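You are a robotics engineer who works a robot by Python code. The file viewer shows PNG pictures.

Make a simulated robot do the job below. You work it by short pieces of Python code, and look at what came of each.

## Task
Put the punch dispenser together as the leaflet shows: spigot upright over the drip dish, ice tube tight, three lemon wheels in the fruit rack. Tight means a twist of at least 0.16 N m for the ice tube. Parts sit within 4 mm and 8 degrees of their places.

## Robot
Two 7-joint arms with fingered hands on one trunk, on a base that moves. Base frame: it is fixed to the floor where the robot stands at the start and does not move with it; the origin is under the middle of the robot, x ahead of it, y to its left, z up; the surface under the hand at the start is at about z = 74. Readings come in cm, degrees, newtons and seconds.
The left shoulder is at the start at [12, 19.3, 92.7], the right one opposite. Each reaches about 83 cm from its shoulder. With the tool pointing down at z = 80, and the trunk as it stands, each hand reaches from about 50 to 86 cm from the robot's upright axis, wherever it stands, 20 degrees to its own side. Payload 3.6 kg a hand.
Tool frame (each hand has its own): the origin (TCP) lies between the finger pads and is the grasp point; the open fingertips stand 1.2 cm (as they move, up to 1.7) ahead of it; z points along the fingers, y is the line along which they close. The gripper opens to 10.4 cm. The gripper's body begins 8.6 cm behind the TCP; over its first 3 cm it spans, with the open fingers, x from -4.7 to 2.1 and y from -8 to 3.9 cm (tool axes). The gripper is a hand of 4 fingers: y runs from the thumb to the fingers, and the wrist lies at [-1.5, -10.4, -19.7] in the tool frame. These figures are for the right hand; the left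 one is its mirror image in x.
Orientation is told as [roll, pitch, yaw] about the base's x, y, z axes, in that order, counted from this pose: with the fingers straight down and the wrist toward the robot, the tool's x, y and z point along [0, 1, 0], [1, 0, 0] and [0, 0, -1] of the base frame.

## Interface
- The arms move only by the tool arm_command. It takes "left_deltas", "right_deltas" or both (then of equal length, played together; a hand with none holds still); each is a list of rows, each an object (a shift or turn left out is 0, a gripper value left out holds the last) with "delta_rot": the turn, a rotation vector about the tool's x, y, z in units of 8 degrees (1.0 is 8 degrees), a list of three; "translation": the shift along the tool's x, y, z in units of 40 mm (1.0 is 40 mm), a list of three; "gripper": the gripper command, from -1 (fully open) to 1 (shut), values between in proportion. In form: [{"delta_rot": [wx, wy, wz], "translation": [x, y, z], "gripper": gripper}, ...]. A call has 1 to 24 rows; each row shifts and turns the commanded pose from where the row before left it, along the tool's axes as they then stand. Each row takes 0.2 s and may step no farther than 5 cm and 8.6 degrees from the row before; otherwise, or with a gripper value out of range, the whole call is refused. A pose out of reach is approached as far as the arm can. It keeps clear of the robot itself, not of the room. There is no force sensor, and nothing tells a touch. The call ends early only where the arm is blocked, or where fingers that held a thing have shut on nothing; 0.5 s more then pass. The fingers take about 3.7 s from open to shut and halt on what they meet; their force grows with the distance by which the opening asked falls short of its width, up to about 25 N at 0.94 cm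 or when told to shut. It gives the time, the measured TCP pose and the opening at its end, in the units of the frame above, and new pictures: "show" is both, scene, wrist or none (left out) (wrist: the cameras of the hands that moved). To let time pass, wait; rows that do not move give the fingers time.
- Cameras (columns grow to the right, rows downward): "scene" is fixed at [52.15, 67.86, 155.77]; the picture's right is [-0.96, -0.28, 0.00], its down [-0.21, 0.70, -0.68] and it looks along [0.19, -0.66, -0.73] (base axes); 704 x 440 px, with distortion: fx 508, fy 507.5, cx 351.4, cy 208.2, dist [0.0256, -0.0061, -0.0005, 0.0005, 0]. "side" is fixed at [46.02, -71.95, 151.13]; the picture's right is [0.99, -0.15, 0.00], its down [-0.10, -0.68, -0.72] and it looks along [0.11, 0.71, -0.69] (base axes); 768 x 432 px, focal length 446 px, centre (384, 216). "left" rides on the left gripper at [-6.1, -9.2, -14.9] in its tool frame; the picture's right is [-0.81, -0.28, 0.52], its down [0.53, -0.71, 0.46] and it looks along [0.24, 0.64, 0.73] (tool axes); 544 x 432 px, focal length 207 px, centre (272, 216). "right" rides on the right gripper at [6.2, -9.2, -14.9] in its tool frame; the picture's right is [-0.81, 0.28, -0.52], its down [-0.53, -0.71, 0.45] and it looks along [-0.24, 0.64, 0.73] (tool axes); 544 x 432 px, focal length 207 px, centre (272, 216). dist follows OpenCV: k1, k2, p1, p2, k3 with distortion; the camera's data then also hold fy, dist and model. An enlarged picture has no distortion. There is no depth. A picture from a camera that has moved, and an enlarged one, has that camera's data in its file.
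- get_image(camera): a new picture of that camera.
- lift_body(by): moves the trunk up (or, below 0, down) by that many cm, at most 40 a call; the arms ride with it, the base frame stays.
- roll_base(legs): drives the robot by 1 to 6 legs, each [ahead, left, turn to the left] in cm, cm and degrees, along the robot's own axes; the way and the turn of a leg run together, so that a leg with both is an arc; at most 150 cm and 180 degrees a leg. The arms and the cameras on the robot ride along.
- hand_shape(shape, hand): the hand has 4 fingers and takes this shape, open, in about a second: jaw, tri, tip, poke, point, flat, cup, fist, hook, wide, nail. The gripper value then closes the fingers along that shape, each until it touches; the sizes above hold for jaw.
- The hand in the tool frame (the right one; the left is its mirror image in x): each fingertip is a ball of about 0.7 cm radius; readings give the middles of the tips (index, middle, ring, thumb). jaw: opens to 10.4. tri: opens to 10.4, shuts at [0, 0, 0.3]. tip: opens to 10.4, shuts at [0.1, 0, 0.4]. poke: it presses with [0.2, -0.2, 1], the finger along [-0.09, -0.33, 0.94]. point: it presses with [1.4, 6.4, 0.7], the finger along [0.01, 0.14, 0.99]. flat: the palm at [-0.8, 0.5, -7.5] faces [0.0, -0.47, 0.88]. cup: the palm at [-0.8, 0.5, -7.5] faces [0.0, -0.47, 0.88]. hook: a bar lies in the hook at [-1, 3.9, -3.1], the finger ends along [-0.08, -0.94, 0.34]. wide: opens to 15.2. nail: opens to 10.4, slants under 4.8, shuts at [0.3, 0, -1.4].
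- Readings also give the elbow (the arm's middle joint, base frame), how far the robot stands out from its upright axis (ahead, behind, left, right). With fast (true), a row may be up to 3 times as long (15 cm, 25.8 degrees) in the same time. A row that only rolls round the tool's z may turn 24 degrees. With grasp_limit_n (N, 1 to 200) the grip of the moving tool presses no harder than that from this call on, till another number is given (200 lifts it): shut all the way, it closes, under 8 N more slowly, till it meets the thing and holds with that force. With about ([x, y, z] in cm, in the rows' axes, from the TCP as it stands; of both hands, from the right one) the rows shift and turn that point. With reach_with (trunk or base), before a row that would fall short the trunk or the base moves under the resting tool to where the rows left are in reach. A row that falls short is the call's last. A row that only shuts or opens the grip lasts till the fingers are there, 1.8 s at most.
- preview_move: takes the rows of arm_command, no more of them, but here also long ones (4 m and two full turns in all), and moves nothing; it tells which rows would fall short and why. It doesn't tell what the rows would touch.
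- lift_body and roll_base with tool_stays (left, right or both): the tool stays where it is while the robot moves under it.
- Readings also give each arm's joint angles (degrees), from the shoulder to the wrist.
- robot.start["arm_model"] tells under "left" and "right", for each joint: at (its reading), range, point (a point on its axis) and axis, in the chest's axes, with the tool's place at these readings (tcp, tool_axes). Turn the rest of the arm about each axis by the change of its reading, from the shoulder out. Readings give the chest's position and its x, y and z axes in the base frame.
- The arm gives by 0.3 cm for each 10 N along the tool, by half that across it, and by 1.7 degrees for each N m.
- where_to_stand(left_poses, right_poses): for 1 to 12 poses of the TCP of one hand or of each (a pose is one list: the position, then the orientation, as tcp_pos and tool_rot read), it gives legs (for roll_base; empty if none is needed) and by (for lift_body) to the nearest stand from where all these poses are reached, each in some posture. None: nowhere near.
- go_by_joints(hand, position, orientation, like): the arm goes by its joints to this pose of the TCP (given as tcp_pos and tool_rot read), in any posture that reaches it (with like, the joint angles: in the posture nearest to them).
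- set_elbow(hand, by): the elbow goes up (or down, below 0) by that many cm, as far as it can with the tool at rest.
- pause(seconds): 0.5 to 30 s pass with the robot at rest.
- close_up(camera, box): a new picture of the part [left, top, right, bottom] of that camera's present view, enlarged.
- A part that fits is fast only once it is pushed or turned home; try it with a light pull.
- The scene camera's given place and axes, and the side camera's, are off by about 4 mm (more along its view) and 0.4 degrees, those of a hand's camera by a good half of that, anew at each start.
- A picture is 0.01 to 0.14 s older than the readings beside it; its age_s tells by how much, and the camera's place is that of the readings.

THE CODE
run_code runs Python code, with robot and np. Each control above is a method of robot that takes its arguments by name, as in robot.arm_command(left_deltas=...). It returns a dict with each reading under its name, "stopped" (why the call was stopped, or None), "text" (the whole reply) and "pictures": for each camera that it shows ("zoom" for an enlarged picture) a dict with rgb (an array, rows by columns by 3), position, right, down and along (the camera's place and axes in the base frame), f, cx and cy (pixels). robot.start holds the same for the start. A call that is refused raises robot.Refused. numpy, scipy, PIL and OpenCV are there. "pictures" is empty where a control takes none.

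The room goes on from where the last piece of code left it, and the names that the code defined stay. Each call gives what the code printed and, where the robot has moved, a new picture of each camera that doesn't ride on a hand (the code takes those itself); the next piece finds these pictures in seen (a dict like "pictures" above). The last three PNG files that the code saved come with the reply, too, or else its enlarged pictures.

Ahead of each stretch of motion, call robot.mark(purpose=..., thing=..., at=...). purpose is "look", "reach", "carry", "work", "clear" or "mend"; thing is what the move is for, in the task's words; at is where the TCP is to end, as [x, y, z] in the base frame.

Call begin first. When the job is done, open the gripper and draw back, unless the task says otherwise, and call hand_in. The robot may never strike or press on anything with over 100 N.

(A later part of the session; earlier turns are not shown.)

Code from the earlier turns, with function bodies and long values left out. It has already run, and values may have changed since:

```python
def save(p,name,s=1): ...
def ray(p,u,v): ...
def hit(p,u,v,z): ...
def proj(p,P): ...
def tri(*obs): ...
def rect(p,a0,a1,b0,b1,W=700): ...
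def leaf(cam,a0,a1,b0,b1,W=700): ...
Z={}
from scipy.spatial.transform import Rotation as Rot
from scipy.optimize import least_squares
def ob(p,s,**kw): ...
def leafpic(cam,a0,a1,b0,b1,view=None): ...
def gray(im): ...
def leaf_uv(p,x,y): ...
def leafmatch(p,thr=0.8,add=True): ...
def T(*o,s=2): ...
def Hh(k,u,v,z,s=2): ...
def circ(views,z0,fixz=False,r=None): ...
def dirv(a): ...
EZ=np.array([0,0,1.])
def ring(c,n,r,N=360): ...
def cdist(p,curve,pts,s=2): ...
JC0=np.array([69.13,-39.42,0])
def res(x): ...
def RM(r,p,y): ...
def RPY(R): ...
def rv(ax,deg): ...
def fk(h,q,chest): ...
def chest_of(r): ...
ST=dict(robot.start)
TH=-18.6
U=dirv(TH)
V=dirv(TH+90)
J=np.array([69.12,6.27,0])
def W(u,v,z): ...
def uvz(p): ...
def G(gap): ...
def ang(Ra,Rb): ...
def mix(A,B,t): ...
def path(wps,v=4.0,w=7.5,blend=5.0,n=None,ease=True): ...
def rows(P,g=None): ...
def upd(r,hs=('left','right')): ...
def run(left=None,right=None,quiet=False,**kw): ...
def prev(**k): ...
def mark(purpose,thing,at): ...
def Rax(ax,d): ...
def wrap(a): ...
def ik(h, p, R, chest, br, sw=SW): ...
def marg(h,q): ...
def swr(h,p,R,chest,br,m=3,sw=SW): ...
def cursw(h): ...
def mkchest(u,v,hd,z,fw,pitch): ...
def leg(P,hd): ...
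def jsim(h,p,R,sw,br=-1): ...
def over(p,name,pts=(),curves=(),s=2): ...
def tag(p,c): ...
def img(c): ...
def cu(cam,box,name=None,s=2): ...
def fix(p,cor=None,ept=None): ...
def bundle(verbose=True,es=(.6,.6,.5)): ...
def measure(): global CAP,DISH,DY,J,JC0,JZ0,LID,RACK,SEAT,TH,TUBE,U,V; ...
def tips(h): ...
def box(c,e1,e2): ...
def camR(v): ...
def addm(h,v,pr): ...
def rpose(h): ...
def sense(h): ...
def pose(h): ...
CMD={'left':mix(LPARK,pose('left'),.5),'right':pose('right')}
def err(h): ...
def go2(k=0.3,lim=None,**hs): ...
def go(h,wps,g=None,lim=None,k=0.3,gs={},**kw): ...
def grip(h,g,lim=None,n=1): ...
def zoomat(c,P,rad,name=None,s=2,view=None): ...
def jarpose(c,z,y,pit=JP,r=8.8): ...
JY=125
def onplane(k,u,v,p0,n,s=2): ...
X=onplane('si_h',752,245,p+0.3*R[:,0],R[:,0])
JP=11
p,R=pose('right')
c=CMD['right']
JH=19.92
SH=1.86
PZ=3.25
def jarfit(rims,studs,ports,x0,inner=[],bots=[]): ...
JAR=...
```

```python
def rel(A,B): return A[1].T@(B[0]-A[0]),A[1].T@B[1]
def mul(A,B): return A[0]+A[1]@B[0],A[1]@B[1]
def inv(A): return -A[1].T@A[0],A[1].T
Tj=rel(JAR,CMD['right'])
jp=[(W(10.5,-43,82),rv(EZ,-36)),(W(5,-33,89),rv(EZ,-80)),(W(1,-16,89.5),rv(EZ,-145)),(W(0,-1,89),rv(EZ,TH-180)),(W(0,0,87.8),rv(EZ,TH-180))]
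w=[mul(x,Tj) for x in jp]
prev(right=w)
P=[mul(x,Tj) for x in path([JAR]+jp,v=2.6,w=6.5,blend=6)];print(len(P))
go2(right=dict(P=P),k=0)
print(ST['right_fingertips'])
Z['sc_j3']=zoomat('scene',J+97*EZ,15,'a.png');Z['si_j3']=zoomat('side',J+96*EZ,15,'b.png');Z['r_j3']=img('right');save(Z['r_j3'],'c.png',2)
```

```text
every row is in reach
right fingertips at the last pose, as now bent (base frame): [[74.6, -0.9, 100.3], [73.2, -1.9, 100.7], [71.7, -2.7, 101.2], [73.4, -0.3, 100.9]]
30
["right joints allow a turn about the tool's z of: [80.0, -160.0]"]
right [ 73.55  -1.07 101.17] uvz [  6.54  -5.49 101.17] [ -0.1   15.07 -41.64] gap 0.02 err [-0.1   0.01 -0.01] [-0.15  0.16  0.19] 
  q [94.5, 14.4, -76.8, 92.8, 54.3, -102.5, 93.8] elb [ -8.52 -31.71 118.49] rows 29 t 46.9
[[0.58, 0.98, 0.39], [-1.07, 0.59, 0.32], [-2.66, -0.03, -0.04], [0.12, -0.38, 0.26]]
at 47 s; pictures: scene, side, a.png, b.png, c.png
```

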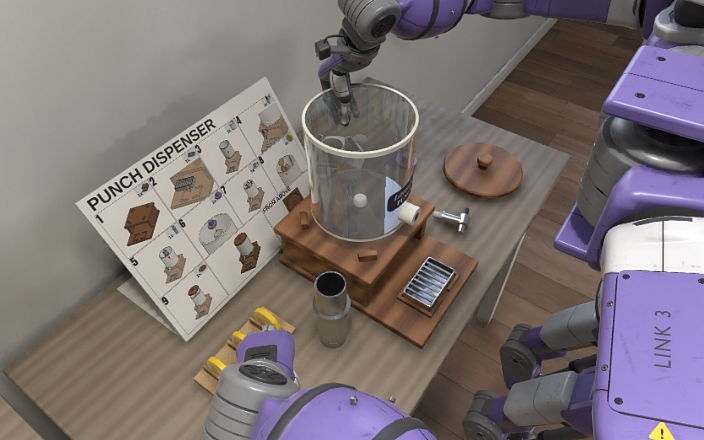

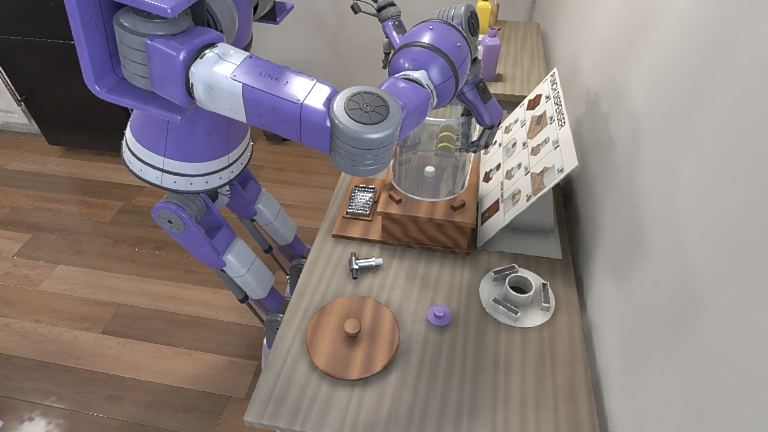

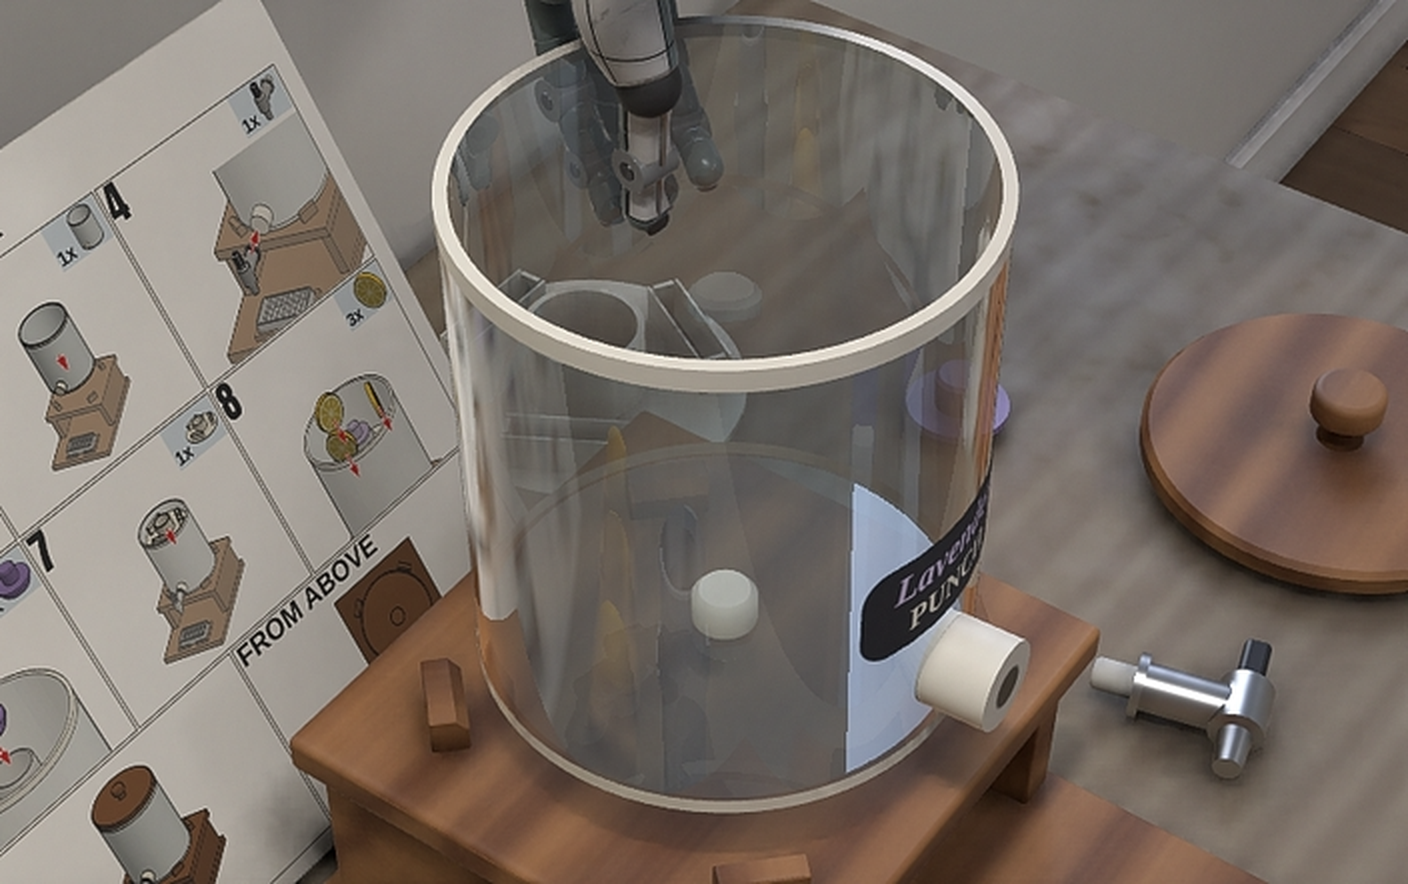

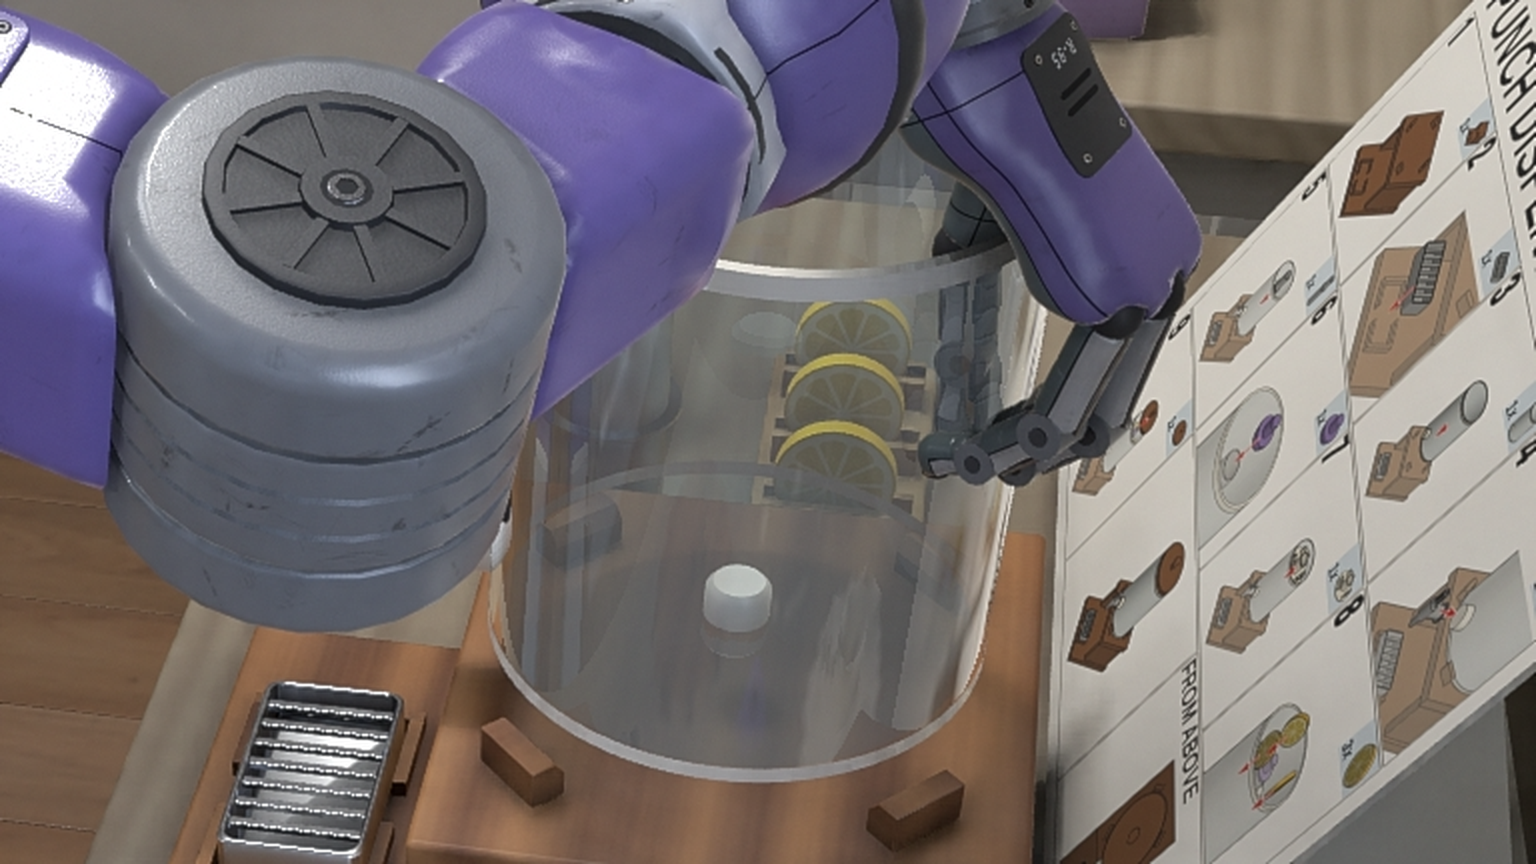

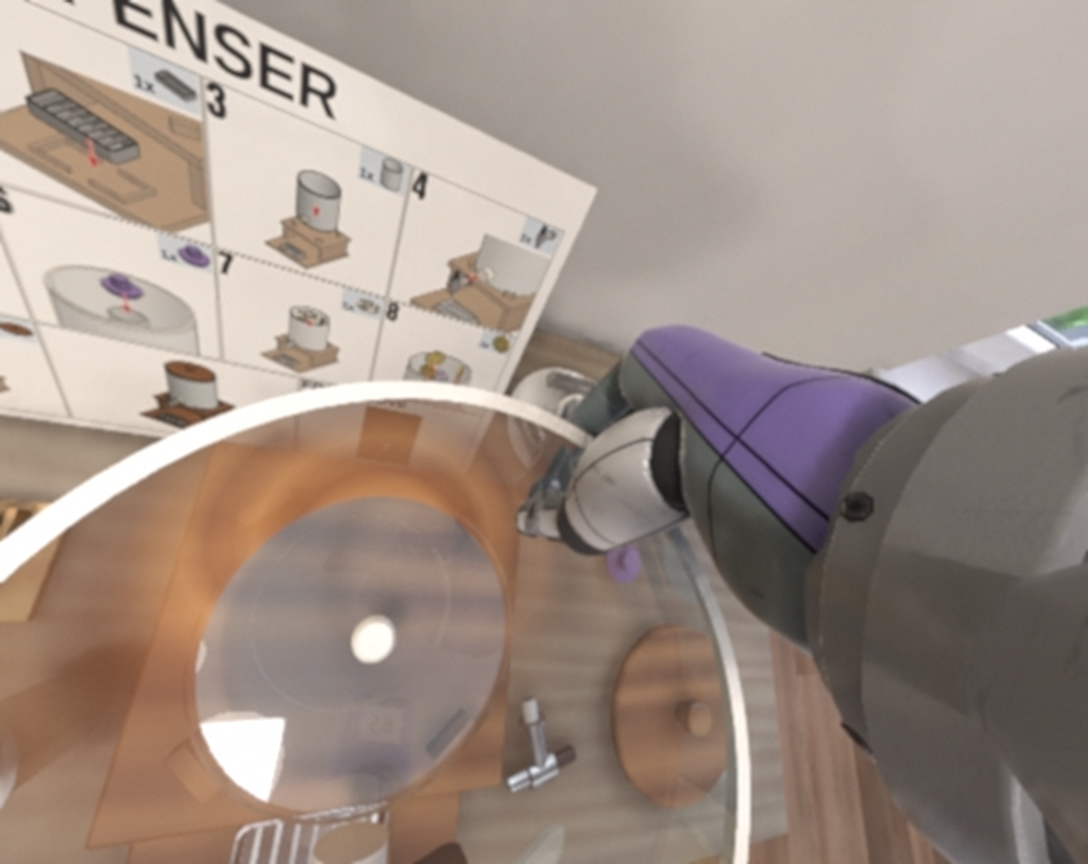

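```python
JAR=jarfit([('sc_j3',[(432,200),(1020,200),(735,16),(500,84),(950,78)]),('r_j3',[(410,380),(100,474),(751,790)])],[('sc_j3',(724,587)),('si_j3',(738,581)),('r_j3',(373,638))],[('sc_j3',[(1025,642),(1033,662),(989,730),(981,711)])],[69,6,88,0,0,161],inner=[('sc_j3',[(727,360),(447,195),(1003,195)])])
BLK=np.array([uvz(Hh(k,u,v,84.85)) for k,pts in [('sc_st',[(556,127),(624,119),(847,272),(828,230)]),('si_st',[(703,192),(776,162),(1092,196),(1153,239)])] for u,v in pts]);M=(BLK[::2]+BLK[1::2])/2;print(M,np.linalg.norm(M[:,:2],axis=1),M.mean(0))
vl=img('left');save(vl,'a.png',2)
```

```text
jar [ 68.44   5.91  87.9    0.1   -0.88 163.37] uvz [-0.55 -0.52 87.9 ] tilt 0.8816956626806776 res [-0.1  0.3 -0.5 -3.4 -0.   1.8 -1.2 -0.2  0.5  2.3  0.8  0.2  1.8  2.2  1.5  1.4  3.8 -0.1  4.8 -2.7  2.1  0. ]
[[ 6.18 -6.57 84.85]
 [-7.01 -6.31 84.85]
 [-6.81  6.66 84.85]
 [ 6.2   6.72 84.85]] [9.02 9.43 9.53 9.14] [-0.36  0.12 84.85]
at 47 s; pictures: a.png
```

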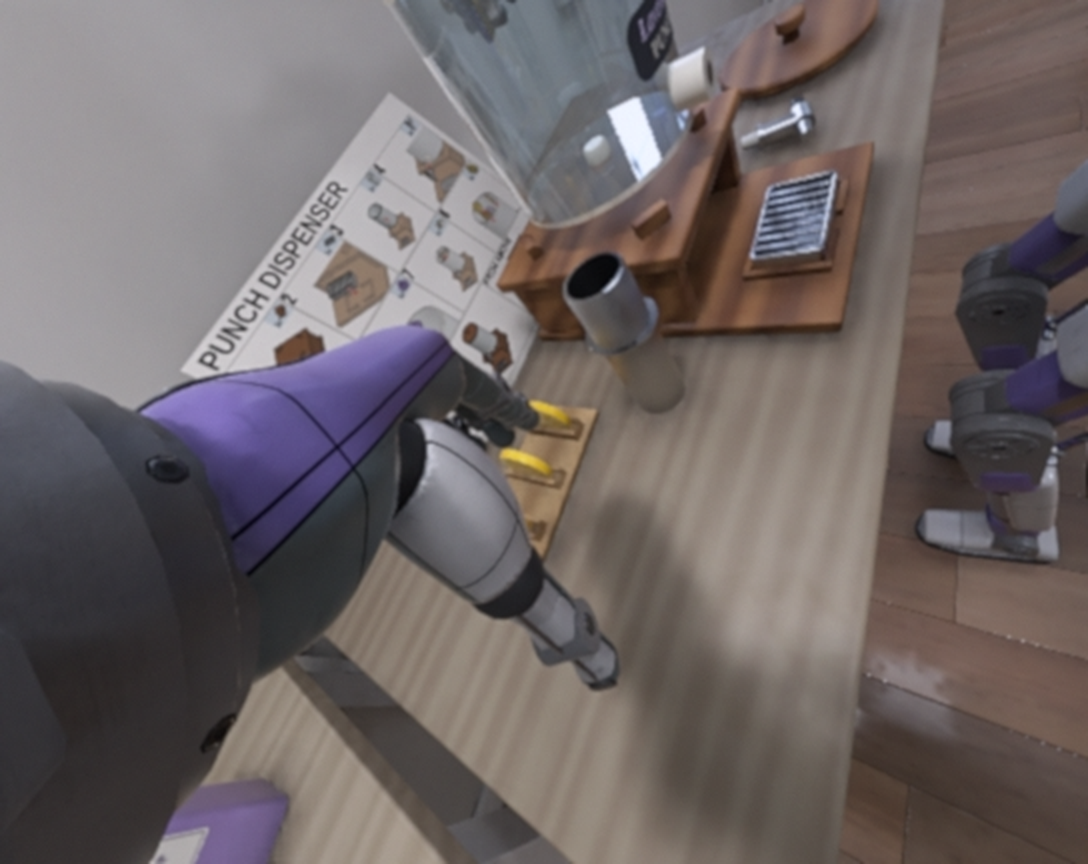

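```python
Tj=rel(JAR,CMD['right']);Rj=rv(EZ,TH+180)
P=[mul(x,Tj) for x in path([JAR,(W(-0.33,0.05,86.8),Rj),(W(-0.33,0.05,84.72),Rj)],v=0.6,w=1.5,blend=.4)];print(len(P))
go2(right=dict(P=P),k=0)
print(ST['right_fingertips'])
Z['sc_j4']=zoomat('scene',J+94*EZ,15,'a.png');Z['si_j4']=zoomat('side',J+87*EZ,11,'b.png');Z['l_j4']=zoomat('left',J+87*EZ,13,'c.png')
```

```text
9
["right joints allow a turn about the tool's z of: [80.0, -160.0]"]
right [73.43 -0.73 98.2 ] uvz [ 6.32 -5.2  98.2 ] [  0.84  14.44 -43.36] gap 0.02 err [-0.14  0.02  0.1 ] [ 0.27 -0.06  0.32] 
  q [91.3, 14.3, -78.3, 93.0, 50.7, -100.5, 97.1] elb [ -8.58 -31.39 116.94] rows 8 t 48.6
[[0.52, 0.98, 0.43], [-1.11, 0.68, 0.34], [-2.73, -0.11, -0.18], [0.01, -0.38, 0.31]]
at 49 s; pictures: scene, side, a.png, b.png, c.png
```

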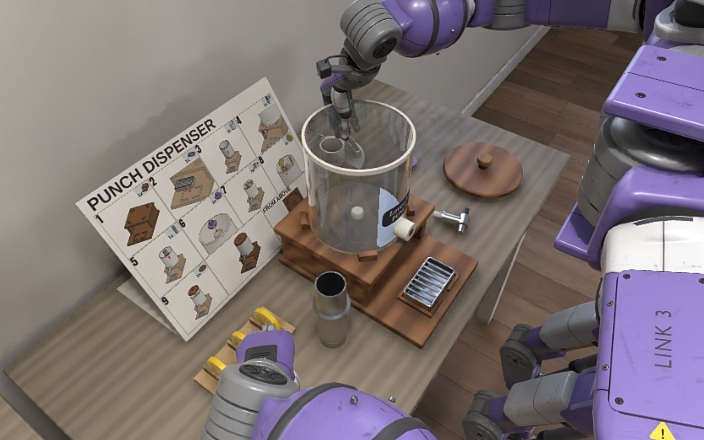

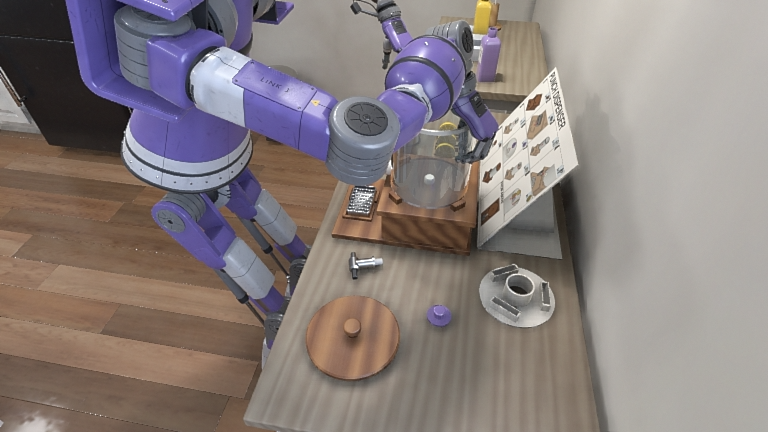

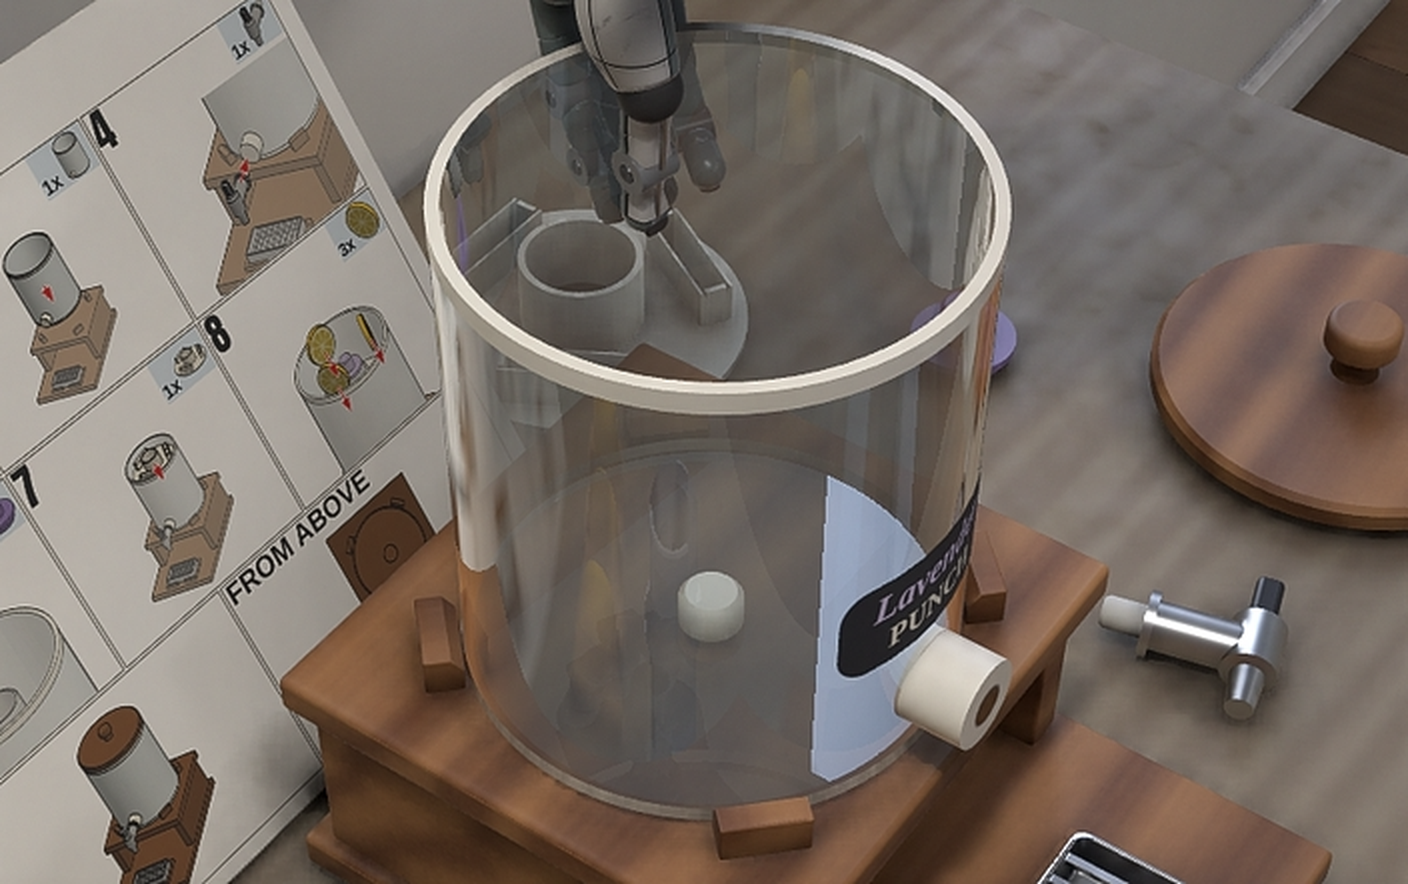

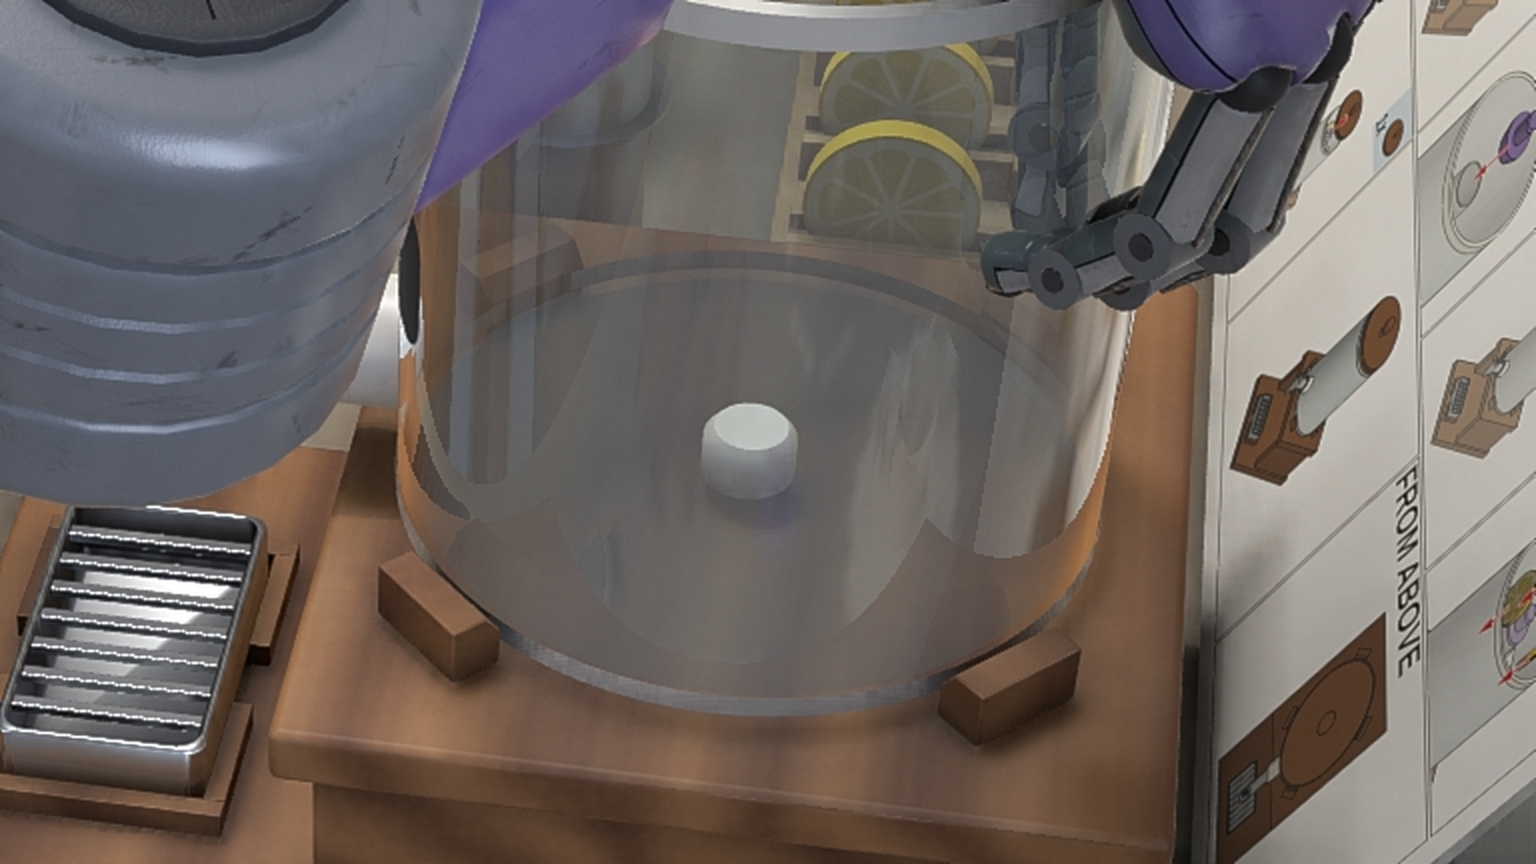

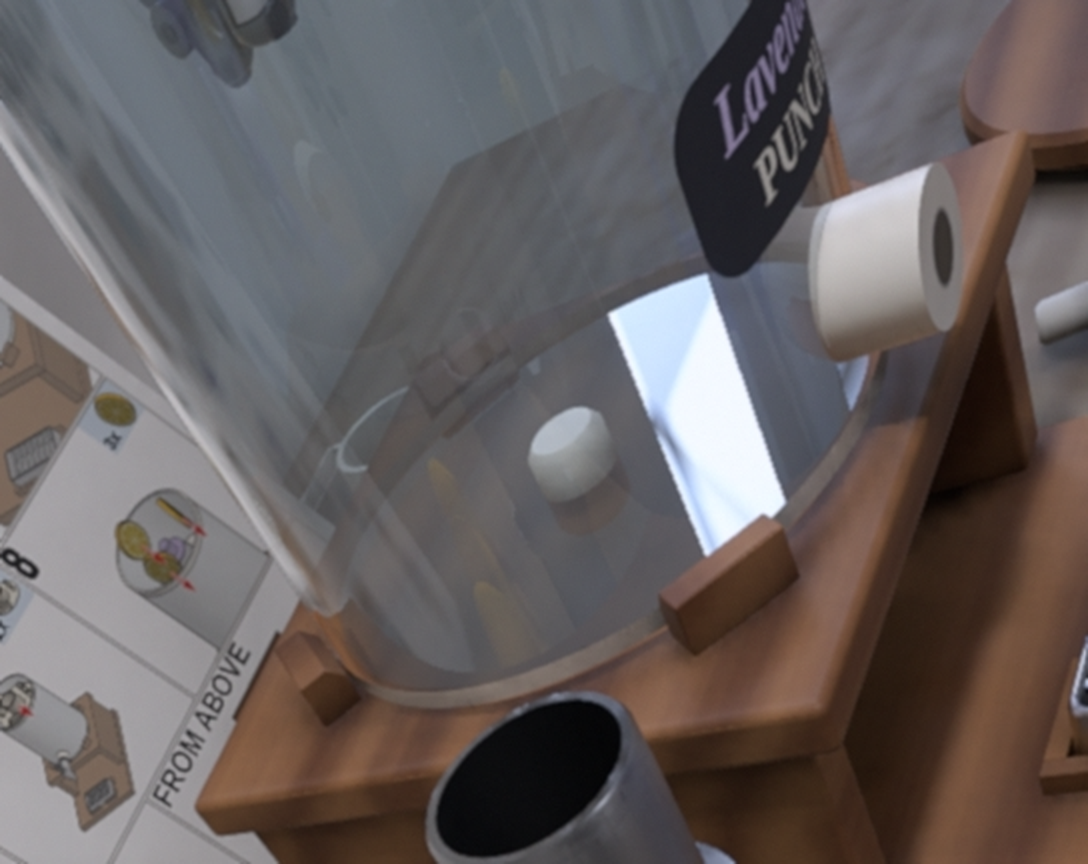

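```python
JAR=jarfit([('sc_j4',[(423,205),(1012,210),(720,22),(500,83),(950,92)])],[('sc_j4',(711,590)),('si_j4',(751,426)),('l_j4',(559,430))],[('sc_j4',[(1005,660),(1012,680),(966,750),(958,730)]),('l_j4',[(936,163),(963,250),(946,331),(920,240)])],[69,6,85,0,0,161],inner=[('sc_j4',[(718,382),(439,205),(996,205)])])
print('hole',uvz(T(('sc_j4',987,705),('l_j4',943,246))[0]),'stud',uvz(T(('sc_j4',711,590),('si_j4',751,426),('l_j4',559,430))[0]))
tip=T(('r_sp',824,143),('l_sp',165,192),('si_sp',1092,351))[0];fl=T(('r_sp',717,268),('l_sp',284,301),('si_sp',900,370))[0]
nz=T(('r_sp',236,470),('l_sp',296,684),('sc_lh',356,810))[0];hd=T(('r_sp',738,707),('l_sp',935,415),('si_sp',499,712))[0]
print(tip,fl,nz,hd)
ez=(hd-nz)/np.linalg.norm(hd-nz);o=nz+ez*((tip-nz)@ez);ex=(tip-o)/np.linalg.norm(tip-o);SP0=(o,np.stack([ex,np.cross(ez,ex),ez],1));print(SP0,[SP0[1].T@(x-o) for x in(tip,fl,nz,hd)],uvz(o))
for n,(u,v) in dict(pipeT=(720,289),pipeB=(740,492),flT=(886,236),flB=(914,505),stemT=(1000,291),stemB=(1010,427),bodyL=(360,420),flback=(878,330),flfront=(917,330)).items():
    oo,d=ray(fix(Z['si_sp']),u/2,v/2);X=oo+d*((o-oo)@d);Y=SP0[1].T@(X-o);print(n,Y,np.hypot(Y[1],Y[2]).round(2))
for n,(u,v) in dict(bodybot=(310,622),bodybot2=(452,450),bodytop=(497,717),bodytop2=(636,538),h0=(566,672),h1=(622,603)).items(): print(n,SP0[1].T@(onplane('r_sp',u,v,o,SP0[1][:,1])-o))
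```

```text
jar [ 68.7    6.54  85.12   0.16  -0.08 161.09] uvz [-0.5   0.16 85.12] tilt 0.18135449505115261 res [-0.  -0.9 -1.4 -2.2  1.5 -0.6  1.6  0.9  1.2  0.  -0.5  0.1 -0.1  1.4  0.6  0.2 -0.1  4.5 -0.5  0.2 -0.1 -2.9  0. ]
hole [-11.87   0.27  88.47] stud [-0.49  0.16 87.  ]
[55.65 -7.37 75.4 ] [53.65 -7.24 75.31] [49.42 -3.89 75.08] [ 49.08 -10.92  75.1 ]
(array([49.27, -7.06, 75.09]), array([[ 1.  , -0.05, -0.05],
       [-0.05,  0.01, -1.  ],
       [ 0.05,  1.  ,  0.  ]])) [array([6.39, 0.  , 0.  ]), array([ 4.4 ,  0.01, -0.03]), array([ 0.  ,  0.  , -3.17]), array([0.  , 0.  , 3.87])] [-14.54 -18.96  75.09]
pipeT [ 2.63  0.71 -0.85] 1.11
pipeB [ 2.62 -0.65  0.74] 0.98
flT [ 4.4   1.   -1.08] 1.47
flB [ 4.39 -0.81  1.03] 1.31
stemT [ 5.51  0.59 -0.52] 0.79
stemB [ 5.46 -0.32  0.54] 0.63
bodyL [-1.19  0.16 -0.1 ] 0.18
flback [ 4.21  0.36 -0.37] 0.52
flfront [ 4.61  0.34 -0.33] 0.48
bodybot [-1.14  0.   -1.12]
bodybot2 [ 1.14  0.   -1.14]
bodytop [-1.2  -0.    1.52]
bodytop2 [1.16 0.   1.51]
h0 [-0.47 -0.    1.87]
h1 [0.45 0.   1.9 ]
at 49 s; pictures: none, as the robot has not moved
```

```python
C=chest_of(ST)
HOLE=T(('sc_j4',987,705),('l_j4',943,246))[0]-0.1*EZ
SP1=(HOLE-4.6*U,np.stack([U,V,EZ],1))
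def spg(side,al,be,x=2.75):
    # grasp in the spigot frame (x stem, y up when lying, z handle); side=+1: thumb on the handle side
    z=np.array([0,-1.,0]);y=np.array([0,0,-1.])*side;R=np.stack([np.cross(y,z),y,z],1)
    R=rv([1,0,0],al)@rv([0,0,1],be)@R
    return np.array([x,0,0])-0.33*R[:,2],R
for h,side in(('left',-1),('left',1),('right',1),('right',-1)):
  for al in(0,12):
    for be in(0,15,30,45):
        g=spg(side,al,be);a_=mul(SP0,g);b_=mul(SP1,g)
        print(h,side,al,be,'pick',swr(h,*a_,C,-1),'ins',swr(h,*b_,C,-1),'pre',swr(h,b_[0]-3*U,b_[1],C,-1),'wrist',uvz(a_[0]+a_[1]@[1.5*(1 if h=='left' else -1),-10.4,-19.7]),uvz(b_[0]+b_[1]@[1.5*(1 if h=='left' else -1),-10.4,-19.7]))
```

```text
left -1 0 0 pick -20..125 ins 25..140* pre 25..130* wrist [-14.27  -8.01  95.27] [-12.22  20.3   77.97]
left -1 0 15 pick -20..115 ins 0..110* pre 5..110* wrist [-19.28  -9.44  94.72] [-17.45  20.    77.97]
left -1 0 30 pick -20..110 ins -15..140* pre -10..140* wrist [-23.99 -10.79  92.84] [-22.43  18.36  77.97]
left -1 0 45 pick -20..95 ins -20..140* pre -15..140* wrist [-28.06 -11.96  89.76] [-26.82  15.49  77.97]
left -1 12 0 pick -20..125 ins 10..135* pre 15..130* wrist [-13.15 -12.25  97.01] [-12.22  22.02  82.36]
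left -1 12 15 pick -20..125 ins -5..110* pre 0..70 wrist [-18.18 -13.62  96.46] [-17.45  21.73  82.3 ]
left -1 12 30 pick -20..115 ins -15..140* pre -5..140* wrist [-22.98 -14.65  94.62] [-22.43  20.13  81.96]
left -1 12 45 pick -20..105 ins -10..140* pre -5..140* wrist [-27.22 -15.25  91.6 ] [-26.82  17.32  81.36]
left 1 0 0 pick -- ins 5..120 pre 10..125 wrist [-11.44 -28.83  95.18] [-15.22  20.3   98.77]
left 1 0 15 pick -- ins -10..130 pre -5..130 wrist [-16.31 -30.23  93.86] [-20.35  19.23  98.77]
left 1 0 30 pick -- ins -10..130* pre 0..135* wrist [-20.7  -31.49  91.27] [-25.03  16.86  98.77]
left 1 0 45 pick -- ins -15..125* pre -10..130* wrist [-24.29 -32.52  87.59] [-28.94  13.37  98.77]
left 1 12 0 pick far ins 10..125 pre 10..125 wrist [-10.23 -32.59  92.6 ] [-15.22  17.7  102.71]
left 1 12 15 pick far ins -15..120* pre -10..125* wrist [-15.17 -33.77  91.3 ] [-20.35  16.65 102.49]
left 1 12 30 pick far ins -15..120* pre -10..125* wrist [-19.69 -34.56  88.76] [-25.03  14.34 101.99]
left 1 12 45 pick far ins -20..115* pre -- wrist [-23.48 -34.9   85.16] [-28.94  10.92 101.27]
right 1 0 0 pick -15..130 ins -- pre -- wrist [ -8.55 -28.01  95.33] [-12.22  20.3   98.77]
right 1 0 15 pick -20..130 ins -- pre -- wrist [-13.57 -29.44  94.78] [-17.45  20.    98.77]
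right 1 0 30 pick -20..130 ins -- pre -- wrist [-18.27 -30.79  92.9 ] [-22.43  18.36  98.77]
right 1 0 45 pick -15..140 ins -- pre -- wrist [-22.35 -31.96  89.82] [-26.82  15.49  98.77]
right 1 12 0 pick -5..125 ins -- pre -- wrist [ -7.35 -31.76  92.74] [-12.22  17.7  102.71]
right 1 12 15 pick -20..115 ins -- pre -- wrist [-12.38 -33.14  92.2 ] [-17.45  17.41 102.65]
right 1 12 30 pick -20..140* ins -- pre -- wrist [-17.18 -34.16  90.35] [-22.43  15.81 102.31]
right 1 12 45 pick -15..140* ins -- pre -15..-15 wrist [-21.42 -34.76  87.33] [-26.82  13.   101.71]
right -1 0 0 pick -20..120* ins far pre far wrist [-17.15  -8.83  95.13] [-15.22  20.3   77.97]
right -1 0 15 pick -20..110* ins far pre far wrist [-22.03 -10.23  93.81] [-20.35  19.23  77.97]
right -1 0 30 pick -20..100* ins far pre far wrist [-26.41 -11.49  91.22] [-25.03  16.86  77.97]
right -1 0 45 pick -20..55* ins far pre far wrist [-30.   -12.52  87.54] [-28.94  13.37  77.97]
right -1 12 0 pick -20..120* ins far pre far wrist [-16.03 -13.07  96.86] [-15.22  22.02  82.36]
right -1 12 15 pick -20..115* ins far pre far wrist [-20.97 -14.26  95.56] [-20.35  20.97  82.14]
right -1 12 30 pick -20..105* ins far pre far wrist [-25.49 -15.04  93.03] [-25.03  18.66  81.65]
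right -1 12 45 pick -20..95* ins far pre far wrist [-29.28 -15.38  89.42] [-28.94  15.25  80.92]
at 49 s; pictures: none, as the robot has not moved
```

```python
JC=W(-0.45,0.15,0)
def hold(y,pit,z=101.5): return JC+z*EZ-8.8*dirv(y),RM(0,pit,y)
def best(h,p,R,C,sw=np.arange(0,111,10.)):
    s=ik(h,p,R,C,-1,sw)
    return -99 if s is None else float(min(marg(h,s[0]).max(),s[0][0,3]-20))
gB=spg(1,10,20)
LATER=[('left','tube',[67.6,25.6,88],RM(0,0,-60)),('left','tubehi',JC+121*EZ,RM(0,0,-40)),('left','t10',JC+100*EZ,RM(0,0,10)),('left','t-160',JC+100*EZ,RM(0,0,-160)),('right','hold',*hold(60,-25)),
 ('right','rack',[82.5,-20,77],RM(0,0,10)),('right','high',JC+110*EZ,RM(0,0,20)),('right','lid',[47.2,-24.8,78],RM(0,0,40)),('left','lem3t',[81.7,38.8,78.8],rv(V,-30)@RM(0,0,TH-90))]
for h in('left','right'):
    out=[]
    for u in(-50,-46,-42,-39):
        for v in range(-28,25,4):
            for hd in range(-65,31,10):
                C=mkchest(u,v,hd,126.25,2.76,18.7);b_=mul(SP1,gB)
                m=[best(h,*mul(SP0,gB),C),best(h,*b_,C),best(h,b_[0]-3*U,b_[1],C)]
                if min(m)>6:
                    l=[best(hh,p,R,C) for hh,n,p,R in LATER];out.append((round(min(min(m),min(l))),u,v,hd,np.round(m).tolist(),np.round(l).tolist()))
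    out.sort(reverse=True);print(h,len(out));[print(o) for o in out[:12]]
print([round(best(hh,p,R,chest_of(ST))) for hh,n,p,R in LATER])
```

```text
left 112
(-99, -39, -12, -45, [15.0, 7.0, 6.0], [15.0, -99.0, -99.0, 25.0, 38.0, -99.0, 11.0, 42.0, 26.0])
(-99, -39, -12, -55, [18.0, 9.0, 7.0], [17.0, -99.0, -99.0, 20.0, 29.0, -99.0, 2.0, 50.0, 21.0])
(-99, -39, -16, -25, [7.0, 11.0, 9.0], [22.0, 7.0, -99.0, 35.0, 24.0, 25.0, 23.0, 28.0, 24.0])
(-99, -39, -16, -35, [12.0, 11.0, 9.0], [21.0, 2.0, -99.0, 32.0, 32.0, -99.0, 13.0, 33.0, 22.0])
(-99, -39, -16, -45, [17.0, 12.0, 11.0], [22.0, -99.0, -99.0, 26.0, 35.0, -99.0, 4.0, 39.0, 17.0])
(-99, -39, -16, -55, [19.0, 13.0, 10.0], [25.0, -99.0, -99.0, 19.0, 23.0, -99.0, -5.0, 46.0, 10.0])
(-99, -39, -20, -25, [10.0, 16.0, 14.0], [29.0, 8.0, -99.0, 32.0, 27.0, 20.0, 16.0, 26.0, -99.0])
(-99, -39, -20, -35, [15.0, 16.0, 14.0], [28.0, 4.0, -99.0, 30.0, 35.0, -99.0, 6.0, 31.0, -99.0])
(-99, -39, -20, -45, [16.0, 17.0, 17.0], [29.0, -99.0, -99.0, 25.0, 28.0, -99.0, -4.0, 37.0, -99.0])
(-99, -39, -20, -55, [17.0, 16.0, 10.0], [28.0, -99.0, -99.0, 15.0, 17.0, -99.0, -13.0, 44.0, -99.0])
(-99, -39, -24, -15, [9.0, 23.0, 20.0], [39.0, 16.0, 4.0, 28.0, 24.0, 32.0, 19.0, 20.0, -99.0])
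(-99, -39, -24, -25, [13.0, 21.0, 19.0], [36.0, 11.0, -99.0, 28.0, 31.0, 11.0, 9.0, 25.0, -99.0])
right 211
(12, -46, 4, -5, [48.0, 16.0, 17.0], [27.0, 32.0, 16.0, 12.0, 28.0, 16.0, 13.0, 47.0, 48.0])
(12, -46, 0, -5, [44.0, 15.0, 12.0], [28.0, 39.0, 21.0, 19.0, 25.0, 22.0, 15.0, 49.0, 40.0])
(10, -42, 8, -15, [43.0, 15.0, 11.0], [12.0, 32.0, 17.0, 28.0, 28.0, 16.0, 10.0, 55.0, 53.0])
(9, -42, 4, -15, [46.0, 9.0, 9.0], [13.0, 29.0, 21.0, 35.0, 25.0, 23.0, 12.0, 54.0, 58.0])
(9, -46, -4, -5, [41.0, 9.0, 9.0], [30.0, 38.0, 28.0, 25.0, 23.0, 25.0, 18.0, 44.0, 30.0])
(8, -42, -8, 5, [31.0, 9.0, 10.0], [32.0, 34.0, 26.0, 22.0, 8.0, 53.0, 8.0, 33.0, 17.0])
(7, -42, 0, -5, [39.0, 11.0, 10.0], [20.0, 32.0, 21.0, 26.0, 16.0, 41.0, 7.0, 45.0, 51.0])
(6, -39, 4, -15, [42.0, 9.0, 7.0], [8.0, 24.0, 18.0, 38.0, 19.0, 37.0, 6.0, 48.0, 53.0])
(6, -42, -4, -5, [36.0, 9.0, 6.0], [22.0, 29.0, 25.0, 32.0, 15.0, 43.0, 11.0, 39.0, 43.0])
(5, -46, -4, 5, [39.0, 16.0, 16.0], [37.0, 34.0, 19.0, 5.0, 18.0, 38.0, 11.0, 42.0, 11.0])
(4, -39, 16, -15, [32.0, 11.0, 9.0], [11.0, 23.0, 5.0, 16.0, 33.0, 13.0, 4.0, 42.0, 41.0])
(4, -39, 8, -15, [42.0, 11.0, 10.0], [7.0, 29.0, 16.0, 31.0, 22.0, 32.0, 4.0, 48.0, 48.0])
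[19, 20, 18, 34, 26, 17, 28, 39, 39]
at 49 s; pictures: none, as the robot has not moved
```

```python
c=CMD['right']
go('right',[(c[0]-0.2*EZ,c[1])],k=0)
mark('clear','jar',c[0]+10*EZ)
grip('right',G(3.6))
c=CMD['right'];out=dirv(-43)
pk=mul(SP0,gB);NS=(W(-45,-0.5,0),-6.0)
x,y,h0=ST['robot x, y, heading'];B0=(np.array([x,y,0]),rv(EZ,h0));B1=(NS[0],rv(EZ,NS[1]))
pre=mul(B0,rel(B1,(pk[0]+13*EZ-2*V,pk[1])));print(uvz(pre[0]),RPY(pre[1]))
w=[(c[0]+2*EZ-0.3*out,c[1]),(c[0]+10.5*EZ-0.3*out,c[1]),(W(3,-19,109),RM(0,5,0)),pre]
prev(right=w)
go('right',w,blend=[1,2,8])
mark('reach','spigot',pk[0])
upd(robot.hand_shape(shape='tri',hand='right'),[])
Z['sc_j5']=zoomat('scene',J+94*EZ,15,'a.png');Z['si_j5']=zoomat('side',J+94*EZ,15,'b.png');Z['l_j5']=zoomat('left',J+87*EZ,13,'c.png')
```

```text
["right joints allow a turn about the tool's z of: [80.0, -160.0]"]
right [73.45 -0.73 98.17] uvz [ 6.33 -5.2  98.17] [  0.94  14.43 -43.34] gap 0.02 err [-0.13  0.02  0.27] [ 0.33 -0.13  0.32] 
  q [91.2, 14.3, -78.3, 92.9, 50.6, -100.4, 97.0] elb [ -9.04 -31.45 117.05] rows 1 t 49.1
["right joints allow a turn about the tool's z of: [80.0, -160.0]"]
gap 3.54 [[0.63, 2.49, 0.41], [-1.07, 2.5, 0.31], [-2.76, 2.47, 0.01], [0.03, -2.66, 0.33]] err [-0.15  0.06  0.16] [-0.05 -0.1   0.36] t 50.6
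[-15.21 -33.63  88.52] [-22.83  -9.83  75.12]
every row is in reach
right fingertips at the last pose, as now bent (base frame): [[44.1, -18.0, 88.3], [45.6, -18.5, 89.0], [46.8, -19.0, 90.0], [43.3, -23.1, 87.8]]
["right joints allow a turn about the tool's z of: [30.0, -150.0]"]
right [ 43.78 -20.85  88.71] uvz [-15.31 -33.78  88.71] [-22.92 -10.05  74.91] gap 3.6 err [-0.14 -0.11  0.19] [ 0.18 -0.14 -0.23] 
  q [78.5, 95.8, -106.8, 122.3, 145.9, -26.5, -134.4] elb [-39.45 -57.64 125.07] rows 21 t 55.3
at 58 s; pictures: scene, side, a.png, b.png, c.png
```

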